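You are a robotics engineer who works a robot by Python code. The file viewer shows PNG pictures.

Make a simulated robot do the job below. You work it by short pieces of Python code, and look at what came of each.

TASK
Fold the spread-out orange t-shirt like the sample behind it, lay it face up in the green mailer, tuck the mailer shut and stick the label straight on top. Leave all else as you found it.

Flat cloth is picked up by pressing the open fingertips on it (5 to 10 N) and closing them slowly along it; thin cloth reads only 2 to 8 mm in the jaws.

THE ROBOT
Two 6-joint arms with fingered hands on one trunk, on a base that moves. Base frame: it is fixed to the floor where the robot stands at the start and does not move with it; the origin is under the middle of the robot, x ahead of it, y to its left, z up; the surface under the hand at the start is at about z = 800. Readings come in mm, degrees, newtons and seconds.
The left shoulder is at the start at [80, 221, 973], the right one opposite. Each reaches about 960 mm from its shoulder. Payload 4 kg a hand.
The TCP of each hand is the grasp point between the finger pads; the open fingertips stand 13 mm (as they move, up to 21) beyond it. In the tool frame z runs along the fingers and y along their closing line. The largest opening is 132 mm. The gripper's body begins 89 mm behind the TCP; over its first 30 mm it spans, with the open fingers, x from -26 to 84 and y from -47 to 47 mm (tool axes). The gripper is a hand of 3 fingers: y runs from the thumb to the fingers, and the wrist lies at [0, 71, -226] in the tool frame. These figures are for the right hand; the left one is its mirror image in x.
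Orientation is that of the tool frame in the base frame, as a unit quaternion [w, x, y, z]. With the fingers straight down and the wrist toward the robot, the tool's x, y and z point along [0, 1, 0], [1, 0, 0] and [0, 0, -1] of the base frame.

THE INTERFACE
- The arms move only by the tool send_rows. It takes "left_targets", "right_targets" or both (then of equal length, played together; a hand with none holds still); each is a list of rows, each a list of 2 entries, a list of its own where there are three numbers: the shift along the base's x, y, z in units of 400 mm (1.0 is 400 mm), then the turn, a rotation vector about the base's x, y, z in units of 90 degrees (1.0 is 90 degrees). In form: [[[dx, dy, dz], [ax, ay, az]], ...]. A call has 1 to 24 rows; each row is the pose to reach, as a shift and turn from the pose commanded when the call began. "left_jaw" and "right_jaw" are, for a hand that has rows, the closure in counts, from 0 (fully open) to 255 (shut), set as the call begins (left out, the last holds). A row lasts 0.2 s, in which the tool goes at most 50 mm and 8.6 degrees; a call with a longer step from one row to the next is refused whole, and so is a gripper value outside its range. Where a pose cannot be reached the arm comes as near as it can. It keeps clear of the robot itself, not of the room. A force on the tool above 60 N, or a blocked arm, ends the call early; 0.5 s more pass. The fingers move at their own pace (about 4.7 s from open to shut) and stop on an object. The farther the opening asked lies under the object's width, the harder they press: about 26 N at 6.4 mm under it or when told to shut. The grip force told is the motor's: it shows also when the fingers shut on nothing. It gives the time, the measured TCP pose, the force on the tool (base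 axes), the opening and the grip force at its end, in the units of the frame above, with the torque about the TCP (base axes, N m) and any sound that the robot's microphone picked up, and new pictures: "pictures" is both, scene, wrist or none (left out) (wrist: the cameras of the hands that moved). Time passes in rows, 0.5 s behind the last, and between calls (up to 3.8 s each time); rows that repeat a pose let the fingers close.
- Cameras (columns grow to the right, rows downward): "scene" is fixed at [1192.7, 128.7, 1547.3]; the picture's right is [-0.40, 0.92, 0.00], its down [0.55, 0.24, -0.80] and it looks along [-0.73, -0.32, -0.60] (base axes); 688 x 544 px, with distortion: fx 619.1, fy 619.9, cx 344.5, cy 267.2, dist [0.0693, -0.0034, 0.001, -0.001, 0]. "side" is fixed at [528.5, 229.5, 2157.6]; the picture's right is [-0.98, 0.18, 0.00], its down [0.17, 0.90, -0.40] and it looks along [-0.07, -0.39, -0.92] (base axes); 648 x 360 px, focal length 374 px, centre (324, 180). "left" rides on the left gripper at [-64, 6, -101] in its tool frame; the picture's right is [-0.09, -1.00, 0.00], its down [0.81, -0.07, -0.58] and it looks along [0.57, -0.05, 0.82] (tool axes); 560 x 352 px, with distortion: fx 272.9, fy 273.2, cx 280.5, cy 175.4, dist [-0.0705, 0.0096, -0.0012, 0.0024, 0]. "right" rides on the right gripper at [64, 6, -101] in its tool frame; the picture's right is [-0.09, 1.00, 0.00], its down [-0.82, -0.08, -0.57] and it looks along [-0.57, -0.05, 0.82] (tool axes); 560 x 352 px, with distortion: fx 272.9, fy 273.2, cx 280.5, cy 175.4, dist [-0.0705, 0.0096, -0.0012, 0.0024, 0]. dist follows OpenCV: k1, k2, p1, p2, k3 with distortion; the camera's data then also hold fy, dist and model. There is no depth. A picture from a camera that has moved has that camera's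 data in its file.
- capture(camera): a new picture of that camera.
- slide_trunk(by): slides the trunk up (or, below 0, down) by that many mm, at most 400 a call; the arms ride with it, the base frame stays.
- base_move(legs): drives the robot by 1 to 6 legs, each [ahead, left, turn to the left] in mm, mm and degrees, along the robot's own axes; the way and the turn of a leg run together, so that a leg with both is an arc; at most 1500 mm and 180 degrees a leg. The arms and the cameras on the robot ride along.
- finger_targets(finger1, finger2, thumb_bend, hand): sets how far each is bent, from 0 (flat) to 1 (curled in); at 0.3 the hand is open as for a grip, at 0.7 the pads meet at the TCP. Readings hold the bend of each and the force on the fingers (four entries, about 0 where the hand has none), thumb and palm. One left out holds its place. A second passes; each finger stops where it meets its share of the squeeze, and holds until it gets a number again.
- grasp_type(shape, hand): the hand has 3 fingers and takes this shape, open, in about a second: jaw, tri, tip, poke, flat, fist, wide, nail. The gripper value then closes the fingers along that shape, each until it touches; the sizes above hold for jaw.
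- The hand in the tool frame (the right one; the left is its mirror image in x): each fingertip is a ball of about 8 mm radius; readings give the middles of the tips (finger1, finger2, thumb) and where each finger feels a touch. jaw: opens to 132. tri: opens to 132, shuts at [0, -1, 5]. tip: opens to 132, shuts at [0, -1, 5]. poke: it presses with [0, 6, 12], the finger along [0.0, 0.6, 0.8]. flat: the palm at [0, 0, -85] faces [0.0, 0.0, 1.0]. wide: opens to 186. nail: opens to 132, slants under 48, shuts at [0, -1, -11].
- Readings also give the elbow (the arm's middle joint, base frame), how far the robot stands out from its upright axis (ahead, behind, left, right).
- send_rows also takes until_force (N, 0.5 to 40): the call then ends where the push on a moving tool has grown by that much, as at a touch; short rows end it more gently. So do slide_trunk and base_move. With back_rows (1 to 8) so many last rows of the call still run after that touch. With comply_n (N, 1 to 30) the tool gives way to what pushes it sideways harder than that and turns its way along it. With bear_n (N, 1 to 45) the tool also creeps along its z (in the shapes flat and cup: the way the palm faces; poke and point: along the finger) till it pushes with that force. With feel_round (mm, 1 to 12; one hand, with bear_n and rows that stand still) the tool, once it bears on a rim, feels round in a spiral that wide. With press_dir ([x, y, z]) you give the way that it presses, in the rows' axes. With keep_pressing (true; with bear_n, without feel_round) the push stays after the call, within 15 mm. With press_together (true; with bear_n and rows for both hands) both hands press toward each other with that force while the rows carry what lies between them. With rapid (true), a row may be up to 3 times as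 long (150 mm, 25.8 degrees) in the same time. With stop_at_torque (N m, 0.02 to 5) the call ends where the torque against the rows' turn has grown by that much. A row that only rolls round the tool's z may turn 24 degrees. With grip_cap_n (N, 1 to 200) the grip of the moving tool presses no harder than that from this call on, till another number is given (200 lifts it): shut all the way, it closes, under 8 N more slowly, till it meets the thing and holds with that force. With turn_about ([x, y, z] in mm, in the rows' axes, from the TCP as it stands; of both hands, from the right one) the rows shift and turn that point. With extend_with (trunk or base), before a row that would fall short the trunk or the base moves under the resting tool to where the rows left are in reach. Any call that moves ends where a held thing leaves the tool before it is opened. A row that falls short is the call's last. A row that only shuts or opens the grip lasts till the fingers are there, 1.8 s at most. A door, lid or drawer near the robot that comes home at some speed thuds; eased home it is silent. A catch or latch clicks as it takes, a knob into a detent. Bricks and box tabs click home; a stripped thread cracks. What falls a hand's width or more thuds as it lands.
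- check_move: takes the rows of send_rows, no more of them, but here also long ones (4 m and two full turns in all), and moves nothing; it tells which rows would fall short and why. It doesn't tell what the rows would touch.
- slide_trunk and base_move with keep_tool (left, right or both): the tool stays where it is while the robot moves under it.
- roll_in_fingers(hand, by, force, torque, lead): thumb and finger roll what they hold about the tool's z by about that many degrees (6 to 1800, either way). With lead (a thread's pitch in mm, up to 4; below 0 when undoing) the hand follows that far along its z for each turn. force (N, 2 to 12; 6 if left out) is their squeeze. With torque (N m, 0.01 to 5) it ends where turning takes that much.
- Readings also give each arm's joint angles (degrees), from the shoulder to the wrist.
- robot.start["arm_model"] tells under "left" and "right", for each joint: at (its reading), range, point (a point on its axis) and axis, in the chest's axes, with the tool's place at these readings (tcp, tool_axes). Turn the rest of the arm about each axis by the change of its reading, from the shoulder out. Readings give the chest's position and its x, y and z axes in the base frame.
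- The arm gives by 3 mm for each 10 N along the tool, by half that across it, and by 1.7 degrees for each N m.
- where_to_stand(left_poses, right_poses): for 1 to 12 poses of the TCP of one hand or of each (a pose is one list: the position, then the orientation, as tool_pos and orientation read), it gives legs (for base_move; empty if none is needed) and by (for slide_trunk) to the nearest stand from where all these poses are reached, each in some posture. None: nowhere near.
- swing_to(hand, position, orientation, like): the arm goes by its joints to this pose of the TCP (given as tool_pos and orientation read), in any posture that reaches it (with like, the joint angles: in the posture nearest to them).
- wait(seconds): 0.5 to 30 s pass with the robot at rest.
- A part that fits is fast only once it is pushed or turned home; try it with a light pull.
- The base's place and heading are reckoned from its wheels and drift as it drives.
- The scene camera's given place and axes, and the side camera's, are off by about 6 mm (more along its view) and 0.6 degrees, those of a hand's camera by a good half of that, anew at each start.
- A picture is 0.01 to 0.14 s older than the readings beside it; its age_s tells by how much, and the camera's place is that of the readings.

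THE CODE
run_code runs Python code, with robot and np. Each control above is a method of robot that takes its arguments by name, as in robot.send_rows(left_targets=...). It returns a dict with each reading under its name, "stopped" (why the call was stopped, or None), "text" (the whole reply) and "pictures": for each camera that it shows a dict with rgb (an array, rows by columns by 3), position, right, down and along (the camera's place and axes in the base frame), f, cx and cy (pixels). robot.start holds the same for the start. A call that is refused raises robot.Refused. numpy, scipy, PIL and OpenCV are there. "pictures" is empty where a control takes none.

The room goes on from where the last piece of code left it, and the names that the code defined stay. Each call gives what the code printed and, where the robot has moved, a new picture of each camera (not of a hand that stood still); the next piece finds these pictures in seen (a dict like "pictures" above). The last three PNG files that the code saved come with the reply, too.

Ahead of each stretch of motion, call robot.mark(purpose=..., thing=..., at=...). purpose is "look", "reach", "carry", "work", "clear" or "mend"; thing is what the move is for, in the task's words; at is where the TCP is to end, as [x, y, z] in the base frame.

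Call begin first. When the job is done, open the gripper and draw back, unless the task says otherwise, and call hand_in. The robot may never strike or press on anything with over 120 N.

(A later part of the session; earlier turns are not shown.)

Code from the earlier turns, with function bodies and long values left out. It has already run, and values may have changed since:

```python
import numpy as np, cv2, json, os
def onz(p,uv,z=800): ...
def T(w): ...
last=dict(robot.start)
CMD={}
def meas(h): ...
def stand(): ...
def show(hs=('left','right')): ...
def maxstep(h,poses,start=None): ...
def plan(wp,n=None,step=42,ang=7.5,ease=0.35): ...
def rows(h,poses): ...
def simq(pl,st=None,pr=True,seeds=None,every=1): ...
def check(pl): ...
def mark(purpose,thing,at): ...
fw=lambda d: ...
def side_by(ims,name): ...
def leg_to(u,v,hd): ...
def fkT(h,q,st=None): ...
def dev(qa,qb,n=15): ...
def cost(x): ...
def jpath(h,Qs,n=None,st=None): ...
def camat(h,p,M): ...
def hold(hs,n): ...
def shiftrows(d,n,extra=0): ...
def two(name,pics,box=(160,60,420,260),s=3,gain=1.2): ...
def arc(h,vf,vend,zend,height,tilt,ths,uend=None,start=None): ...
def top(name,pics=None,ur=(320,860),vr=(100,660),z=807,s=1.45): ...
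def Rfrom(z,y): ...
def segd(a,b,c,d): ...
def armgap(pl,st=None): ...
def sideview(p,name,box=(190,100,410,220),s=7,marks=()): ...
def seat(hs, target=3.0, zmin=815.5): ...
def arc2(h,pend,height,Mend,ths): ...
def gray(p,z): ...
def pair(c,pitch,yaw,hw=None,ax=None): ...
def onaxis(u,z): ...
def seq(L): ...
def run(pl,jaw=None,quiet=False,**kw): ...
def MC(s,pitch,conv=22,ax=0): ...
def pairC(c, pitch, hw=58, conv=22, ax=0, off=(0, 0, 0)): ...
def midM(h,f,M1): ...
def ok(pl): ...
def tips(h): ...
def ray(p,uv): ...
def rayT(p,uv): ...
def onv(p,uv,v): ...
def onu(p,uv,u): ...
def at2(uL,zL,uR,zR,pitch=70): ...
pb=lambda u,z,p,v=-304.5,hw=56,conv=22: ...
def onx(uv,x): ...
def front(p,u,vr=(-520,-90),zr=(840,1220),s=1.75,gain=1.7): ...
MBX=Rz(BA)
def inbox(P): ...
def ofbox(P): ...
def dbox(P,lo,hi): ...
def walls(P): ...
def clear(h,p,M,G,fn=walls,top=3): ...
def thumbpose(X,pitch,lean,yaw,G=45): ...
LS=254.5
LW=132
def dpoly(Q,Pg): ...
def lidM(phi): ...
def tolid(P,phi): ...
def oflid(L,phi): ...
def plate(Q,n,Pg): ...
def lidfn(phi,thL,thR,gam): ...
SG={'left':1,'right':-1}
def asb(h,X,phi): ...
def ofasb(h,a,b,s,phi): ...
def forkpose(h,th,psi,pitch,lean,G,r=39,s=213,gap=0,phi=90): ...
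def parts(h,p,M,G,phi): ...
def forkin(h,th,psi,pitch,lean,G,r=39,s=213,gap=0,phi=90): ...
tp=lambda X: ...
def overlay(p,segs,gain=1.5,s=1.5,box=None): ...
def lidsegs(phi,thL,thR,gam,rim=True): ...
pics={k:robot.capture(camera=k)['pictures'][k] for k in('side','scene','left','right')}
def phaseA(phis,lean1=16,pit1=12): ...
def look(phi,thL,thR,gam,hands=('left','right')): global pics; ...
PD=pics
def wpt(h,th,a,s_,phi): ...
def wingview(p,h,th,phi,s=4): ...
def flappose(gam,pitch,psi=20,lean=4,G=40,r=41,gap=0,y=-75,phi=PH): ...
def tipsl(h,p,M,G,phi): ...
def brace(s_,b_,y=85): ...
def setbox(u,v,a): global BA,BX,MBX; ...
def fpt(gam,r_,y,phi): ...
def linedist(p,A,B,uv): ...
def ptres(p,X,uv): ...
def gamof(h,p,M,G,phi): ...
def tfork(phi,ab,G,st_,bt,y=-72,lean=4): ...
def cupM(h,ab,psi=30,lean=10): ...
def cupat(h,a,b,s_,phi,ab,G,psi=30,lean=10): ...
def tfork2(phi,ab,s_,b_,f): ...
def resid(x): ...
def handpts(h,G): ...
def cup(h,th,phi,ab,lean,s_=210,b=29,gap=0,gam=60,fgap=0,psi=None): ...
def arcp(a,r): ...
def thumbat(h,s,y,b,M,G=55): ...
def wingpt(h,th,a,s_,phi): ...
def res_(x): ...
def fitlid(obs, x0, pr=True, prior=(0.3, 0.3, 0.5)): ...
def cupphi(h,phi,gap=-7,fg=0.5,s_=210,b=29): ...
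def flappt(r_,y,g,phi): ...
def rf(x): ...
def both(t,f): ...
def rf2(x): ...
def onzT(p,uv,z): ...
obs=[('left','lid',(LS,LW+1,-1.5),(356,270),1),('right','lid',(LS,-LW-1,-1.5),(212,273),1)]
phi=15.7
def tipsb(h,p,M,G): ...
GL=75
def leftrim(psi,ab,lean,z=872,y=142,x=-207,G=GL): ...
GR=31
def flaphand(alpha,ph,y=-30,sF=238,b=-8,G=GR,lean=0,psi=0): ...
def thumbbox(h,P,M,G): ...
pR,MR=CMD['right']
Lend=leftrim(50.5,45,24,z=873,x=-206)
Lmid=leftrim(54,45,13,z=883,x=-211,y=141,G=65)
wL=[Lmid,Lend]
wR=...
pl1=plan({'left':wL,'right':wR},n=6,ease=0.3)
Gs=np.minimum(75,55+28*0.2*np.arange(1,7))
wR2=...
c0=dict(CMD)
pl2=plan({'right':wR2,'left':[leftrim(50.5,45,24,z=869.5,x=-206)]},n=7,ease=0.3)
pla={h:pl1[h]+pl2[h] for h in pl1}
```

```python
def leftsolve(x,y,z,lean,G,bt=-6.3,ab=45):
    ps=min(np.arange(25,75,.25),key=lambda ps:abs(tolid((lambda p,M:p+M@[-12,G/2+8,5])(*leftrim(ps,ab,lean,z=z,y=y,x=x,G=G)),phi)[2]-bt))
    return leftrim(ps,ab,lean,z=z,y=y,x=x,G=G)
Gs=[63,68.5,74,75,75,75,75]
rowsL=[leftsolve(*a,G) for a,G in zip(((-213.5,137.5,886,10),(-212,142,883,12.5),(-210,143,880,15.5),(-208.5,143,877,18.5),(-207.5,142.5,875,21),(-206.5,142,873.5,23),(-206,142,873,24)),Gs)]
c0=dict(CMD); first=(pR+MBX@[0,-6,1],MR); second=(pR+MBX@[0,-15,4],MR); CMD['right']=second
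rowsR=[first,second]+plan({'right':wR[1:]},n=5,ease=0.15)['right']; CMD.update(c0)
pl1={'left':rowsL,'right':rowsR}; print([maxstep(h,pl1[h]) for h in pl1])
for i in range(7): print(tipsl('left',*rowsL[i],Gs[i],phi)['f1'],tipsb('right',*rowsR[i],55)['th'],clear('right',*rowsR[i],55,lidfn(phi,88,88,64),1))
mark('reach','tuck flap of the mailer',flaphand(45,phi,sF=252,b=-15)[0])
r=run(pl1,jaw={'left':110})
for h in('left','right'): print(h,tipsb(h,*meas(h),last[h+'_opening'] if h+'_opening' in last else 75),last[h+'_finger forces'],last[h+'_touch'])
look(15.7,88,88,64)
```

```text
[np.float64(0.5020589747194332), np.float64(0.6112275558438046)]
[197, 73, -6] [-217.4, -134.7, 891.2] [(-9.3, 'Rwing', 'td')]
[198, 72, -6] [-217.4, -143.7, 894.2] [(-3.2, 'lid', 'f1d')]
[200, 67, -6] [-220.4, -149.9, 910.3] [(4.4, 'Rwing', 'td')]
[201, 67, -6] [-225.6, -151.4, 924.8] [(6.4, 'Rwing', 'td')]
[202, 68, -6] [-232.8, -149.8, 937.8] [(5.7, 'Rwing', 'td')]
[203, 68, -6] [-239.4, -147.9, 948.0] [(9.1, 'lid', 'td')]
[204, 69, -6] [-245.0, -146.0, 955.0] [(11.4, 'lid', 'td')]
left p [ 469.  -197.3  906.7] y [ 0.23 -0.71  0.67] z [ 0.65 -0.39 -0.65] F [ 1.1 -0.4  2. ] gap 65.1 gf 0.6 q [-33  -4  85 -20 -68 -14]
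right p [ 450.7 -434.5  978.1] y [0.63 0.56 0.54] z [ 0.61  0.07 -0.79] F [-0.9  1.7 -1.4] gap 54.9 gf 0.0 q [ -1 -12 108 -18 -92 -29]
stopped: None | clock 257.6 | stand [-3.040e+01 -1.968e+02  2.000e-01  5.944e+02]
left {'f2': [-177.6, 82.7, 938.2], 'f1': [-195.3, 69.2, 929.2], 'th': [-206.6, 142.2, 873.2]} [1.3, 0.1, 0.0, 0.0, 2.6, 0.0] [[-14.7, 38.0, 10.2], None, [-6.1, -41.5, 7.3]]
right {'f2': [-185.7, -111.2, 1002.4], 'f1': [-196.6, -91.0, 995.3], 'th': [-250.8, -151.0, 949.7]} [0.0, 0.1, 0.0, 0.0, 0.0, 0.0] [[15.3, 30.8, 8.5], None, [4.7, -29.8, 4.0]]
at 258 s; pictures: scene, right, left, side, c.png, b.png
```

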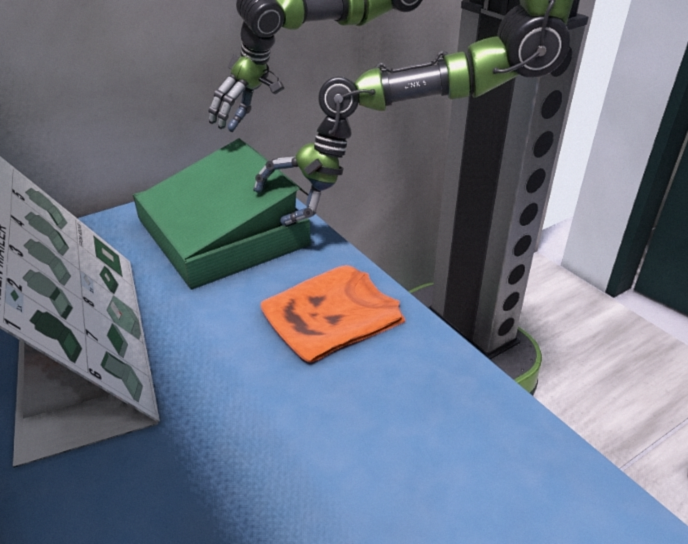

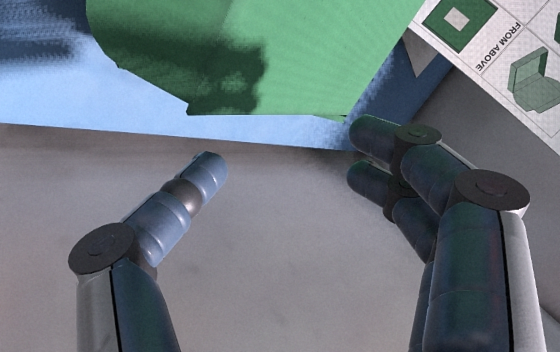

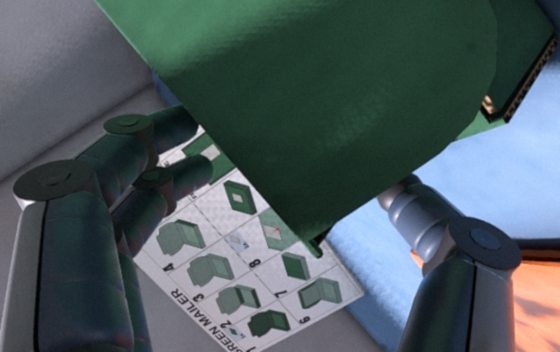

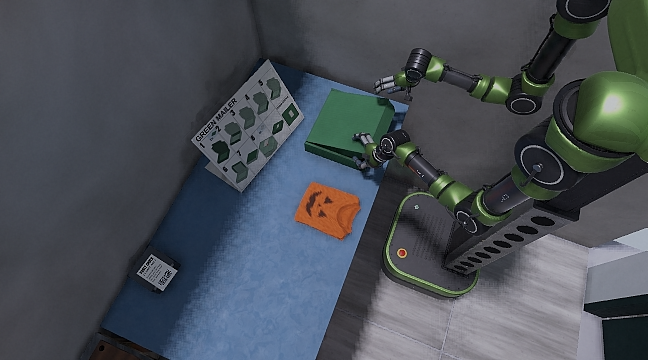

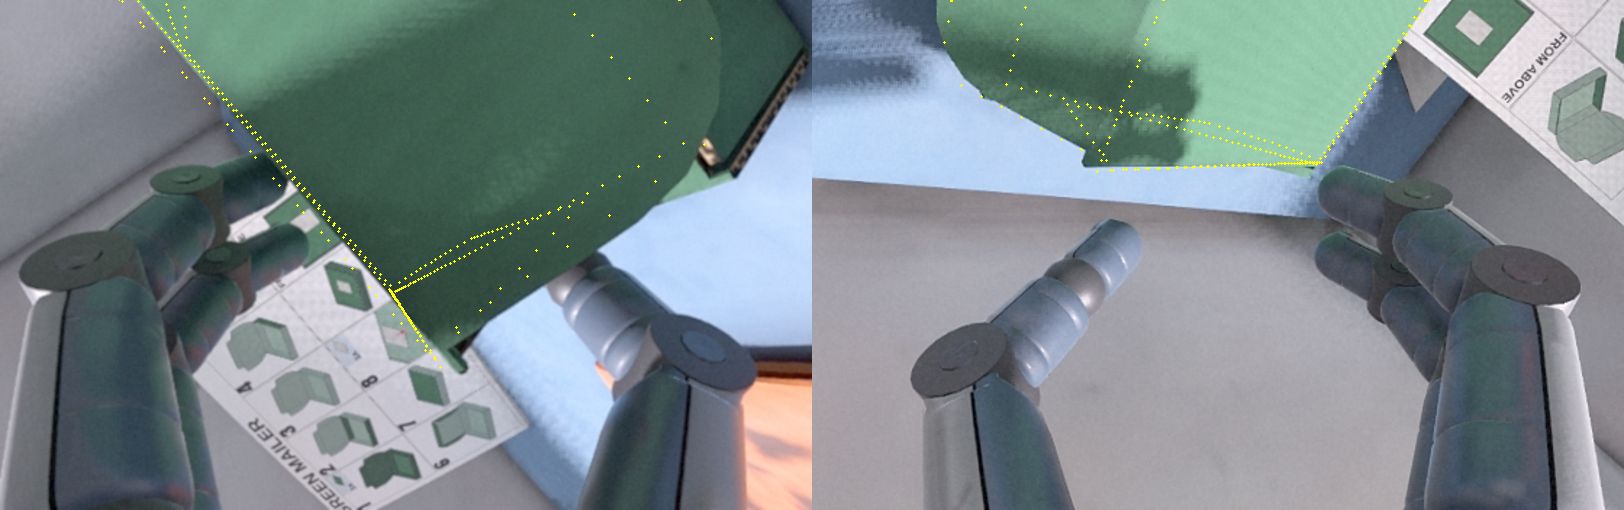

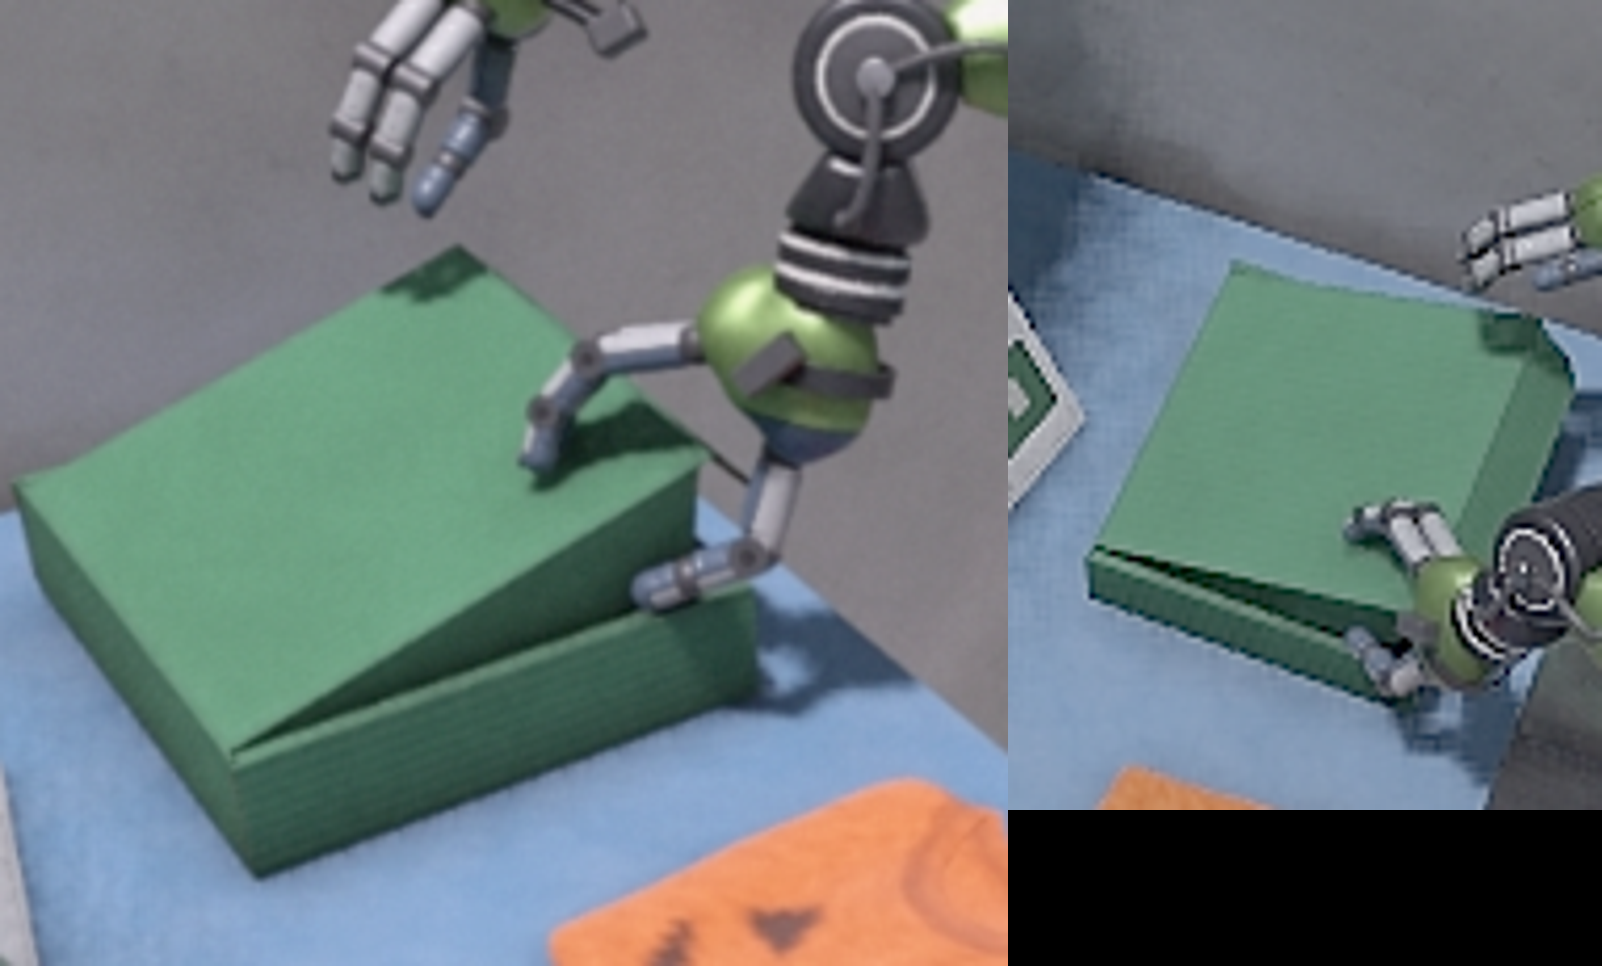

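```python
PK=dict(pics)
print(last['left_fingertips'],last['left_touch'],[k for k in last if k.startswith('left')])
obs=[('left','lid',(LS,LW+1,-1.5),(318,257),1),('right','lid',(LS,-LW-1,-1.5),(189,115),1),('left','box',(-257,145,865),(506,122),.6),('right','box',(3,-145,865),(347,121),.2)]
x=fitlid(obs,(16,88,88),prior=(0.02,0.02,0.05))
setbox(*x[3:]); phi=x[0]
p,M=meas('left'); tp=p+np.array(last['left_fingertips'])@M.T; tc=p+M@last['left_touch'][2]
print(inbox(tp).round(1),tolid(tp,phi).round(1),inbox(tc).round(1),(MBX.T@(tc-tp[2])).round(1))
side_by([overlay(pics['left'],lidsegs(phi,88,88,64),1.8,3.2,(290,20,560,290)),overlay(pics['scene'],[],1.6,12,(265,175,325,250))],'c.png')
```

```text
[[-11.9, 41.7, 6.3], [12.4, 37.1, 5.3], [0.0, -41.7, 3.9]] [[-14.7, 38.0, 10.2], None, [-6.1, -41.5, 7.3]] ['left_tool_pos', 'left_orientation', 'left_force', 'left_torque', 'left_finger_gap', 'left_grasp_force', 'left_shape', 'left_bend', 'left_finger forces', 'left_fingertips', 'left_joint angles', 'left_elbow', "left joints allow a turn about the tool's z of", 'left_mean force', 'left hand out of reach, approached as far as the arm can', 'left_touch']
phi,thL,thR,u,v,yaw [  15.    88.    88.   668.8 -302.5    1.1] res [ 0.1 -0.1  0.1  0.1  0.4 -0.2 -0.1 -0.5 -0.3 -0.5 -0.  -0.9 -0.   0.
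 -0.   0.   0.  -0. ]
[[-193.3   70.   925.9]
 [-177.2   87.5  932.6]
 [-204.1  137.4  876.4]] [[201.9  70.   -6.3]
 [188.   87.5 -16.9]
 [199.4 137.4  44.3]] [-206.3  132.4  872.1] [-2.2 -5.  -4.3]
at 258 s; pictures: c.png
```

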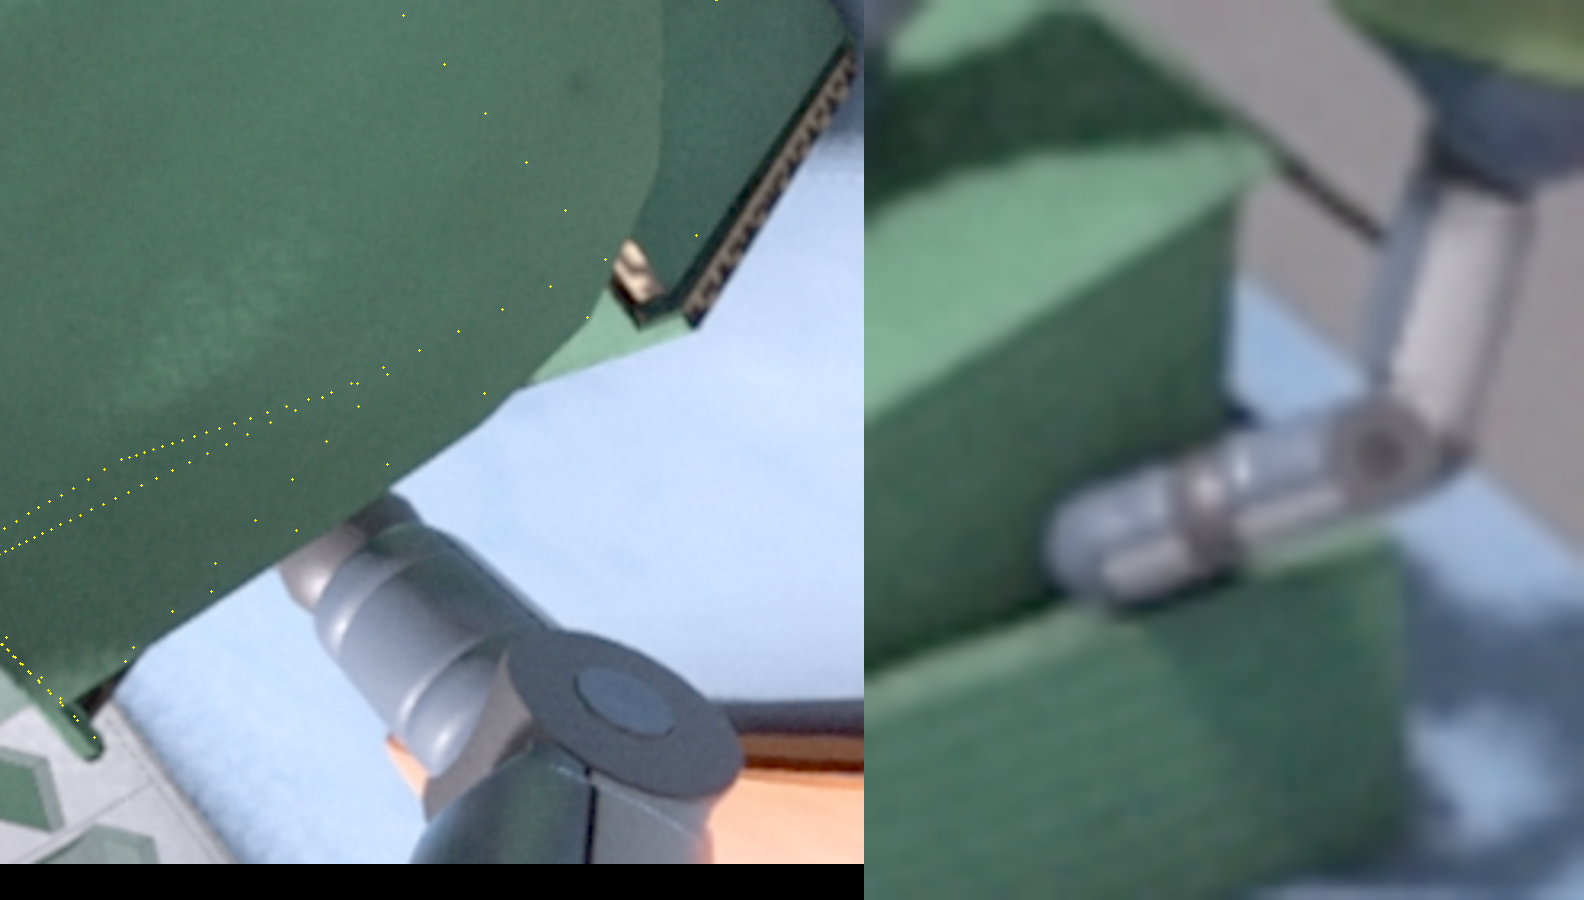

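```python
setbox(669.5,-302.5,1.0); phi=15.2
wR2=[thumbbox('right',(-282,-100,958),cupM('right',33,16,0),45),thumbbox('right',(-293,-48,940),cupM('right',30,3,0),35),flaphand(45,phi,sF=252,b=-15)]
pL,ML=CMD['left']
pl2=plan({'right':wR2,'left':[(pL+MBX@[0,1.5,-3],ML)]},n=7,ease=0.3)
for i in range(7):
    G=max(31,55-5.6*(i+1)); print(i,tipsb('right',*pl2['right'][i],G)['th'],clear('right',*pl2['right'][i],G,lidfn(phi,88,88,64),2))
armgap(pl2)
r=run(pl2,jaw={'right':195})
def tipsm(h): p,M=meas(h); return p+np.array(last[h+'_fingertips'])@M.T
for h in('left','right'): print(h,inbox(tipsm(h)).round(1).tolist(),tolid(tipsm(h),phi).round().tolist(),last[h+'_finger forces'],last[h+'_touch'])
look(15,88,88,64)
```

```text
0 [-251.7, -139.5, 956.4] [(12.1, 'lid', 'td'), (13.9, 'flap', 'td')]
1 [-262.2, -127.0, 958.0] [(16.3, 'flap', 'td'), (17.6, 'lid', 'td')]
2 [-273.1, -109.7, 959.6] [(24.6, 'flap', 'td'), (26.6, 'lid', 'td')]
3 [-281.7, -88.4, 959.8] [(31.2, 'flap', 'td'), (33.8, 'lid', 'td')]
4 [-289.1, -64.8, 950.3] [(26.5, 'lid', 'f1d'), (27.3, 'flap', 'f1d')]
5 [-290.9, -45.3, 939.3] [(15.6, 'lid', 'f1d'), (16.3, 'flap', 'f1d')]
6 [-281.4, -30.0, 925.1] [(2.2, 'lid', 'f1d'), (5.3, 'flap', 'f1d')]
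arm gap [149 135 117  97  77  61  49] {'right': 'err 0 marg 9 low 1172', 'left': 'err 0 marg 46 low 1096'}
right p [ 407.8 -336.5  941.5] y [0.86 0.01 0.5 ] z [ 0.5   0.01 -0.86] F [-0.6  0.7 -0.2] gap 30.0 gf 0.1 q [ -14  -10  103    2 -102   14]
left p [ 468.9 -196.6  905.5] y [ 0.23 -0.71  0.66] z [ 0.66 -0.39 -0.65] F [-0.4  0.   4.9] gap 64.2 gf 1.1 q [-33  -4  84 -20 -68 -14]
stopped: None | clock 259.5 | stand [-3.090e+01 -1.964e+02  2.000e-01  5.945e+02]
left [[-193.1, 69.5, 925.7], [-178.2, 87.8, 931.4], [-205.3, 138.0, 875.6]] [[202.0, 69.0, -6.0], [189.0, 88.0, -15.0], [200.0, 138.0, 46.0]] [2.0, 0.1, 0.0, 0.0, 6.1, 0.0] [[-15.0, 39.1, 9.7], None, [-4.4, -44.1, 7.7]]
right [[-238.9, -18.0, 947.7], [-238.7, -41.4, 948.7], [-281.2, -28.7, 926.6]] [[252.0, -18.0, -15.0], [252.0, -41.0, -16.0], [287.0, -29.0, 17.0]] [0.0, 0.0, 0.0, 0.0, 0.0, 0.0] [[15.3, 30.8, 8.5], None, [4.7, -29.8, 4.0]]
at 259 s; pictures: scene, right, side, c.png, b.png
```

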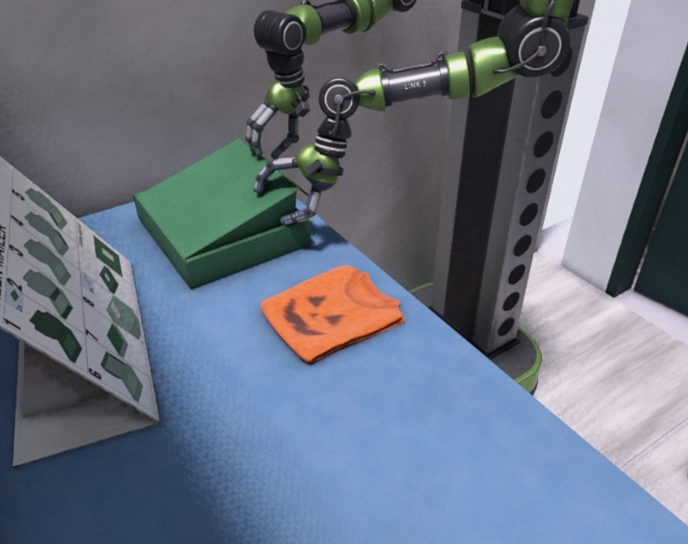

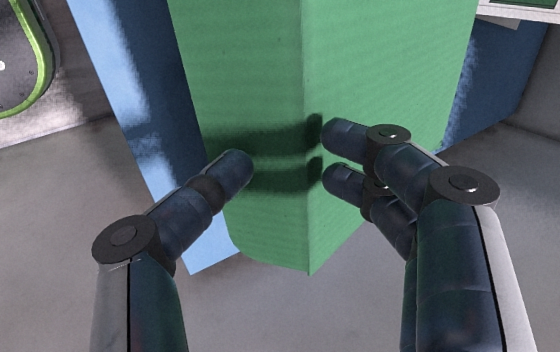

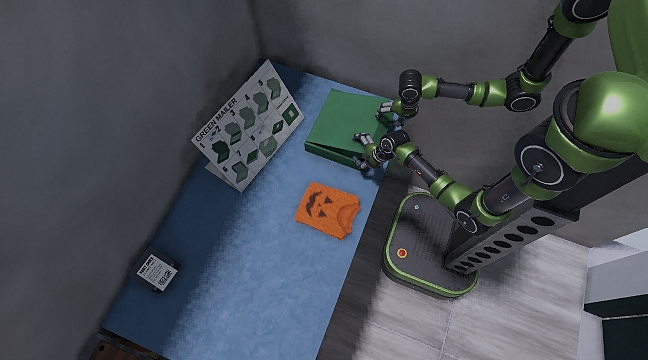

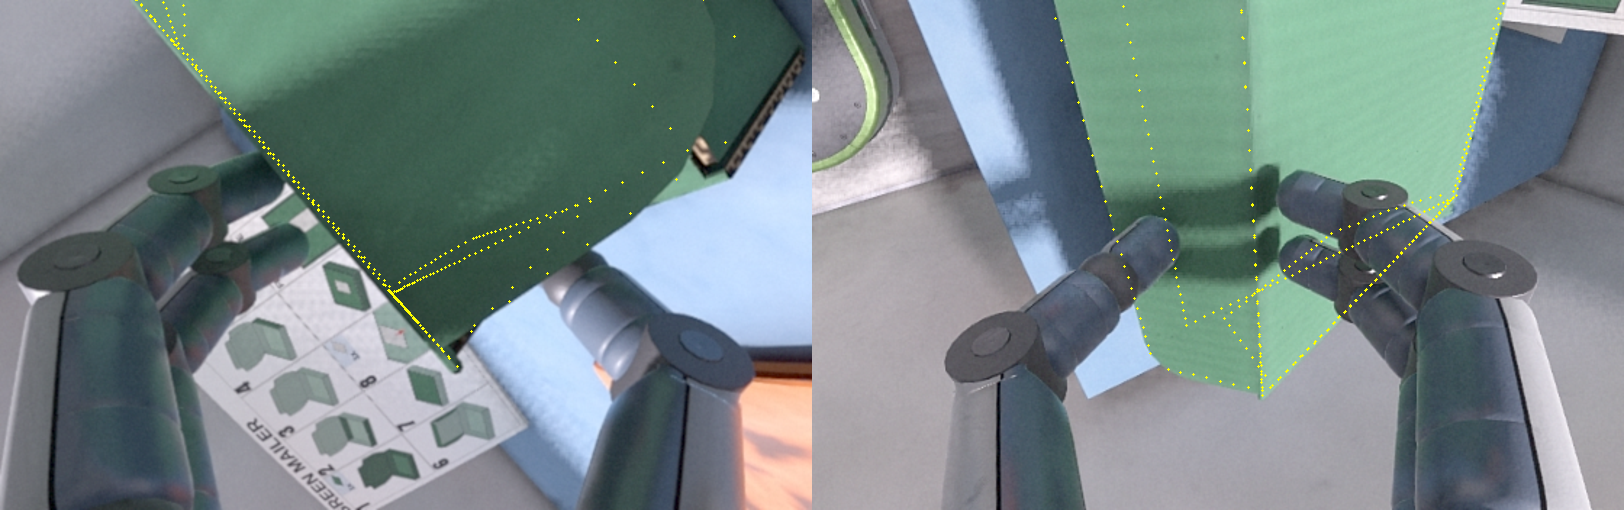

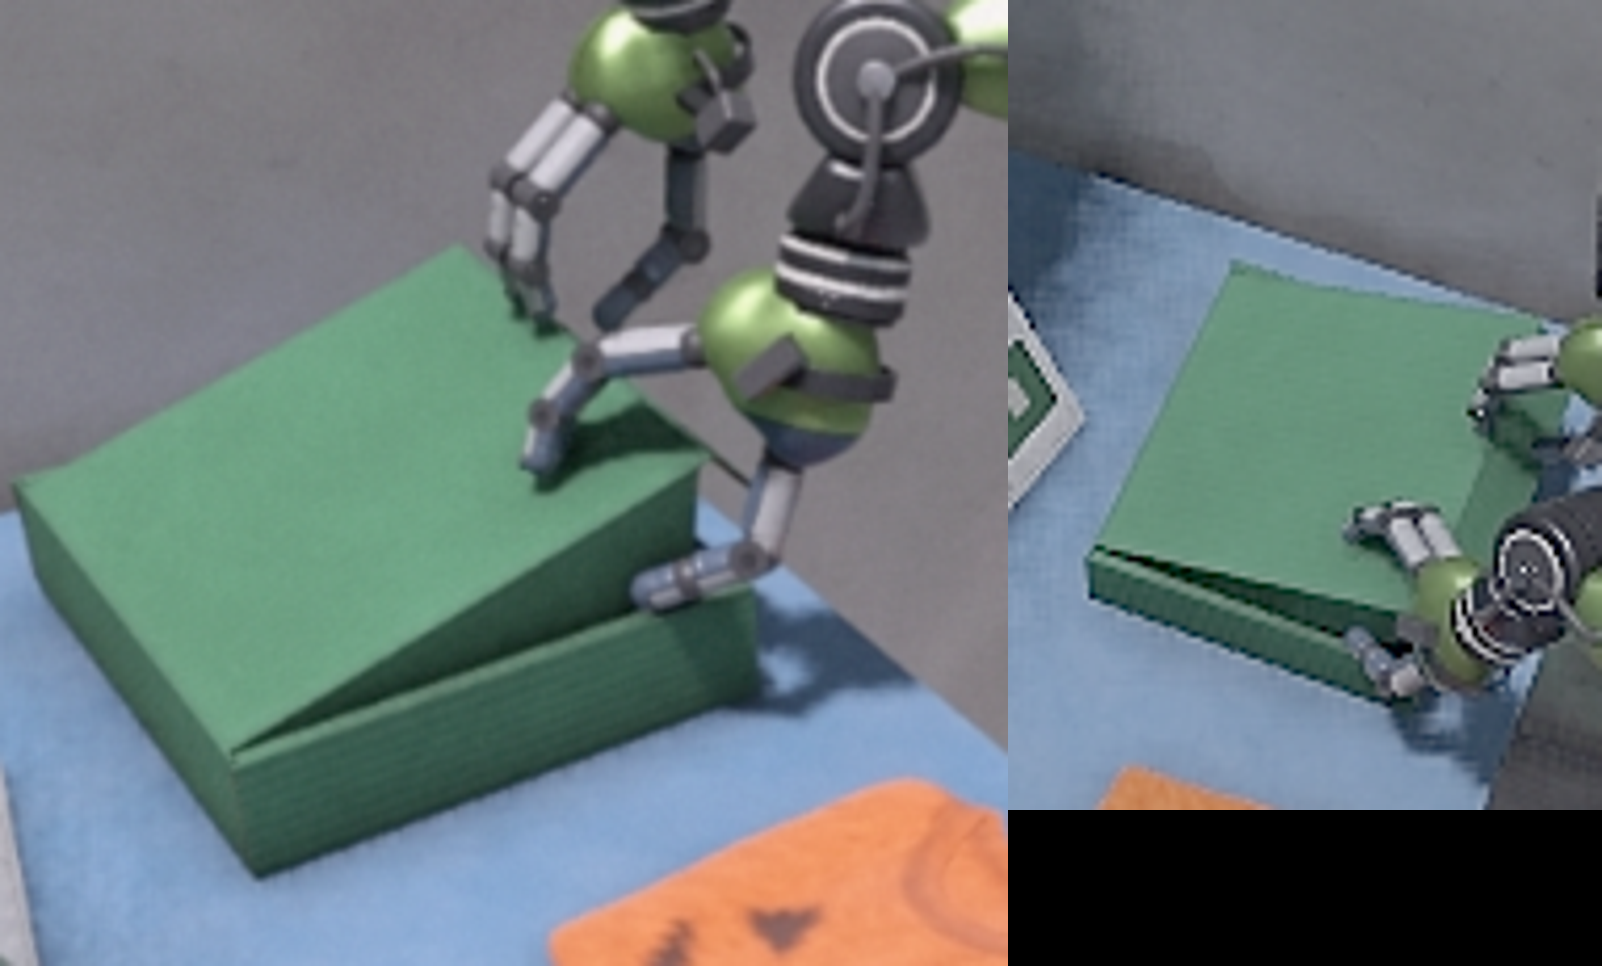

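```python
GR=30
seqR=[(49,15.2,249,-13),(55,15.2,244.5,-10.5),(61,15.2,241,-8.5),(67,15,238.5,-7.5),(71.5,14.6,237.5,-7),(72.5,13.4,237.5,-7),(72.5,12,237.5,-7),(72.5,11.3,237.5,-7)]
pl={'right':[flaphand(a,ph,sF=s_,b=b_,G=GR) for a,ph,s_,b_ in seqR]}
for (p,M),q in zip(pl['right'],seqR):
    t=tolid(p+M@[0,-24,4],q[1]); r_=np.hypot(t[0]-LS,t[2]); print(q,'thumb',inbox(p+M@[0,-24,4]).round(1),'r %.0f gam %.0f'%(r_,np.degrees(np.arctan2(t[2],t[0]-LS)+np.arcsin(8.5/r_))))
print(maxstep('right',pl['right'])); armgap(pl)
if ok(pl):
    mark('work','tuck flap of the mailer',pl['right'][-1][0])
    r=run(pl)
    for h in('left','right'): print(h,inbox(tipsm(h)).round(1).tolist(),tolid(tipsm(h),11.3).round().tolist(),last[h+'_finger forces'],last[h+'_touch'])
    look(11.3,88,88,105)
```

```text
(49, 15.2, 249, -13) thumb [-276.5  -30.   920. ] r 34 gam 54
(55, 15.2, 244.5, -10.5) thumb [-269.9  -30.   912.4] r 33 gam 72
(61, 15.2, 241, -8.5) thumb [-263.8  -30.   905.9] r 34 gam 87
(67, 15, 238.5, -7.5) thumb [-258.2  -30.   900.1] r 36 gam 99
(71.5, 14.6, 237.5, -7) thumb [-254.6  -30.   895.3] r 37 gam 105
(72.5, 13.4, 237.5, -7) thumb [-254.4  -30.   889.5] r 38 gam 106
(72.5, 12, 237.5, -7) thumb [-254.9  -30.   883.3] r 38 gam 106
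(72.5, 11.3, 237.5, -7) thumb [-255.   -30.   880.2] r 38 gam 106
0.733727810650888
arm gap [50 52 45 38 34 31 29 29] {'right': 'err 0 marg 17 low 1074'}
right p [ 422.1 -336.6  906.5] y [0.48 0.01 0.88] z [ 0.88  0.02 -0.48] F [-4.1  2.2  5.4] gap 32.7 gf 8.3 q [-20 -21  95  -8 -54  23]
stopped: None | clock 261.6 | stand [-3.260e+01 -1.972e+02  2.000e-01  5.946e+02]
left [[-192.7, 66.4, 928.3], [-176.6, 79.8, 938.1], [-204.5, 137.2, 875.5]] [[201.0, 66.0, -22.0], [187.0, 80.0, -35.0], [202.0, 137.0, 32.0]] [0.0, 0.1, 0.0, 0.0, 12.4, 0.0] [None, None, [-5.0, -46.4, 8.4]]
right [[-230.1, -18.3, 927.2], [-228.9, -42.8, 926.9], [-256.4, -29.0, 883.9]] [[237.0, -18.0, -13.0], [236.0, -43.0, -13.0], [255.0, -29.0, 34.0]] [2.5, 3.2, 0.0, 0.0, 4.1, 0.1] [[11.9, 20.9, 7.1], [-11.6, 21.2, 7.6], [5.0, -26.0, 14.0]]
at 262 s; pictures: scene, right, left, side, c.png, b.png
```

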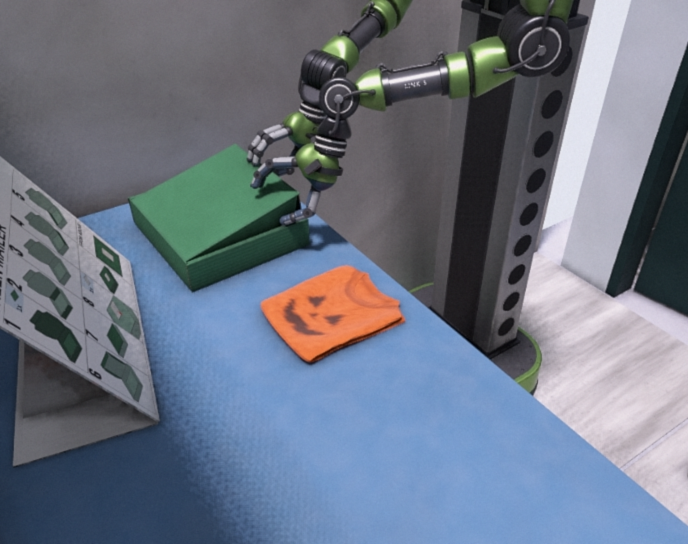

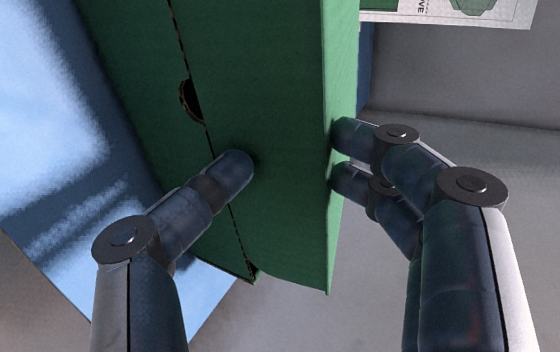

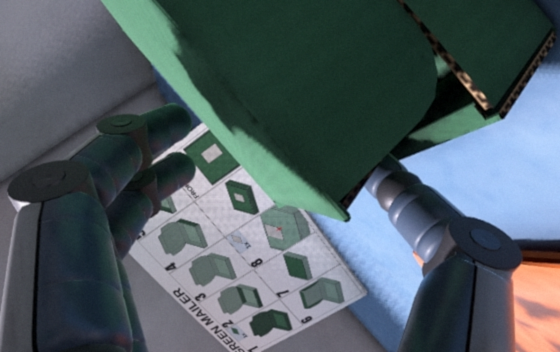

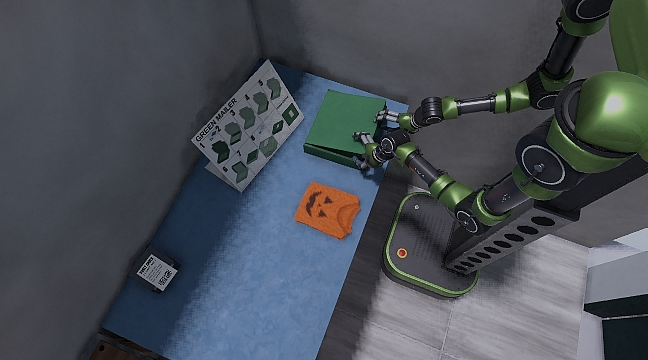

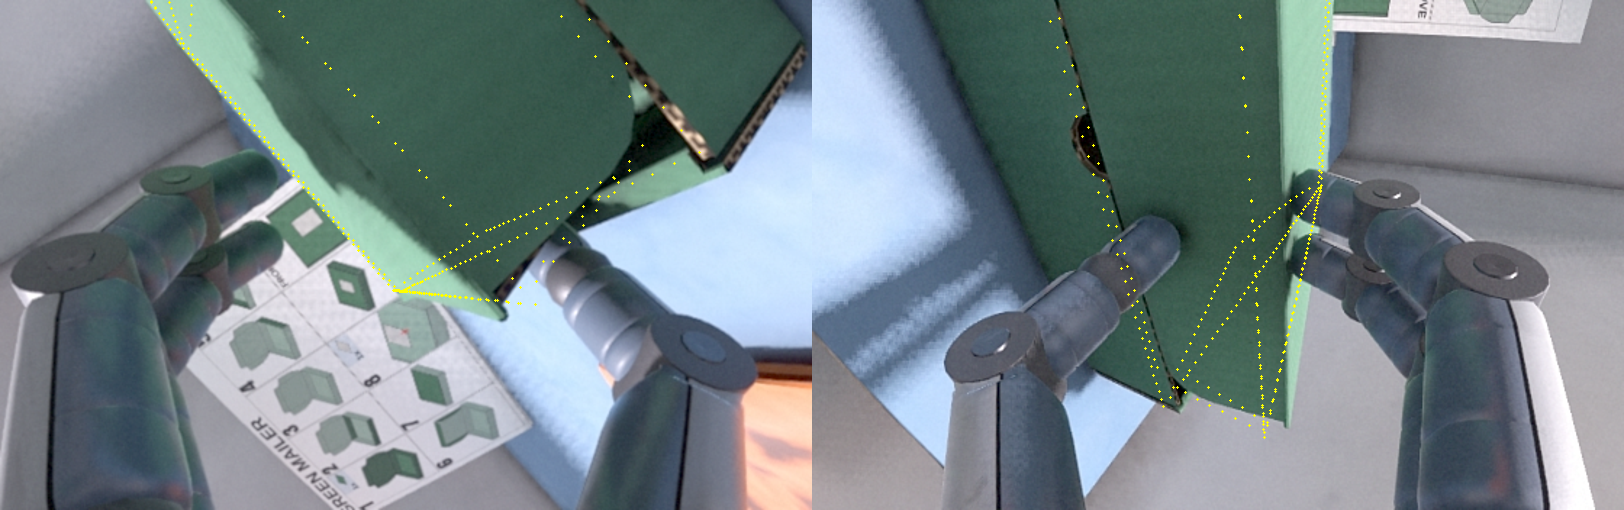

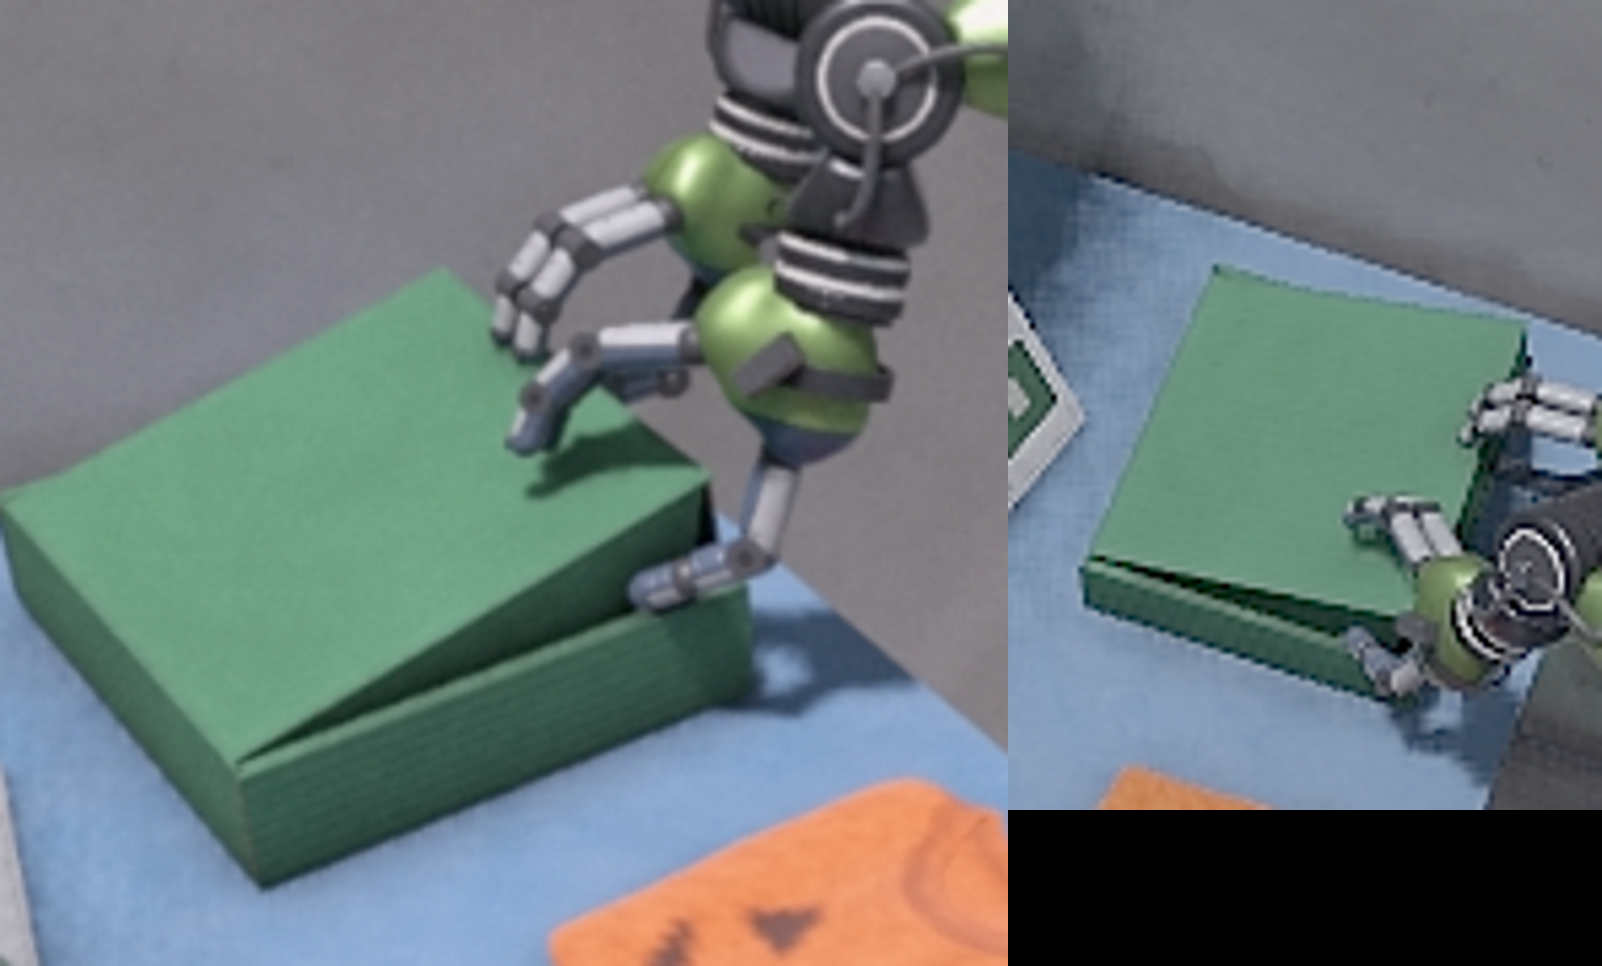

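```python
PL=dict(pics)
side_by([overlay(pics['right'],[],2.0,6,(140,0,260,150)),overlay(pics['right'],[],2.0,7,(200,190,310,310))],'c.png')
side_by([overlay(pics['left'],[],2.0,5,(330,0,560,200))],'b.png')
obs=[('left','lid',(LS,LW+1,-1.5),(347,221),1),('right','lid',(LS,-LW-1,-1.5),(329,294),1),('left','box',(-257,145,868),(503,118),1),('right','box',(-257,-145,868),(254,283),1)]
x=fitlid(obs,(13,88,88),prior=(0.02,0.02,0.05))
print(meas('right')[0],CMD['right'][0],last['right_torque'],last['left_force'],last['left_finger_gap'])
```

```text
phi,thL,thR,u,v,yaw [  12.6   88.    88.   673.7 -295.     3.4] res [ 0.2  0.   0.5 -0.   0.1 -0.5 -0.2 -0.1 -0.2 -0.  -0.  -0.   0.1  0.2
  0.1  0.   0.  -0. ]
[ 422.09133549 -336.5677859   906.5       ] [ 423.07496309 -336.80593486  903.1552266 ] [-0.26, -0.16, -0.15] [-0.2, -4.9, 6.2] 71.4
at 262 s; pictures: c.png, b.png
```

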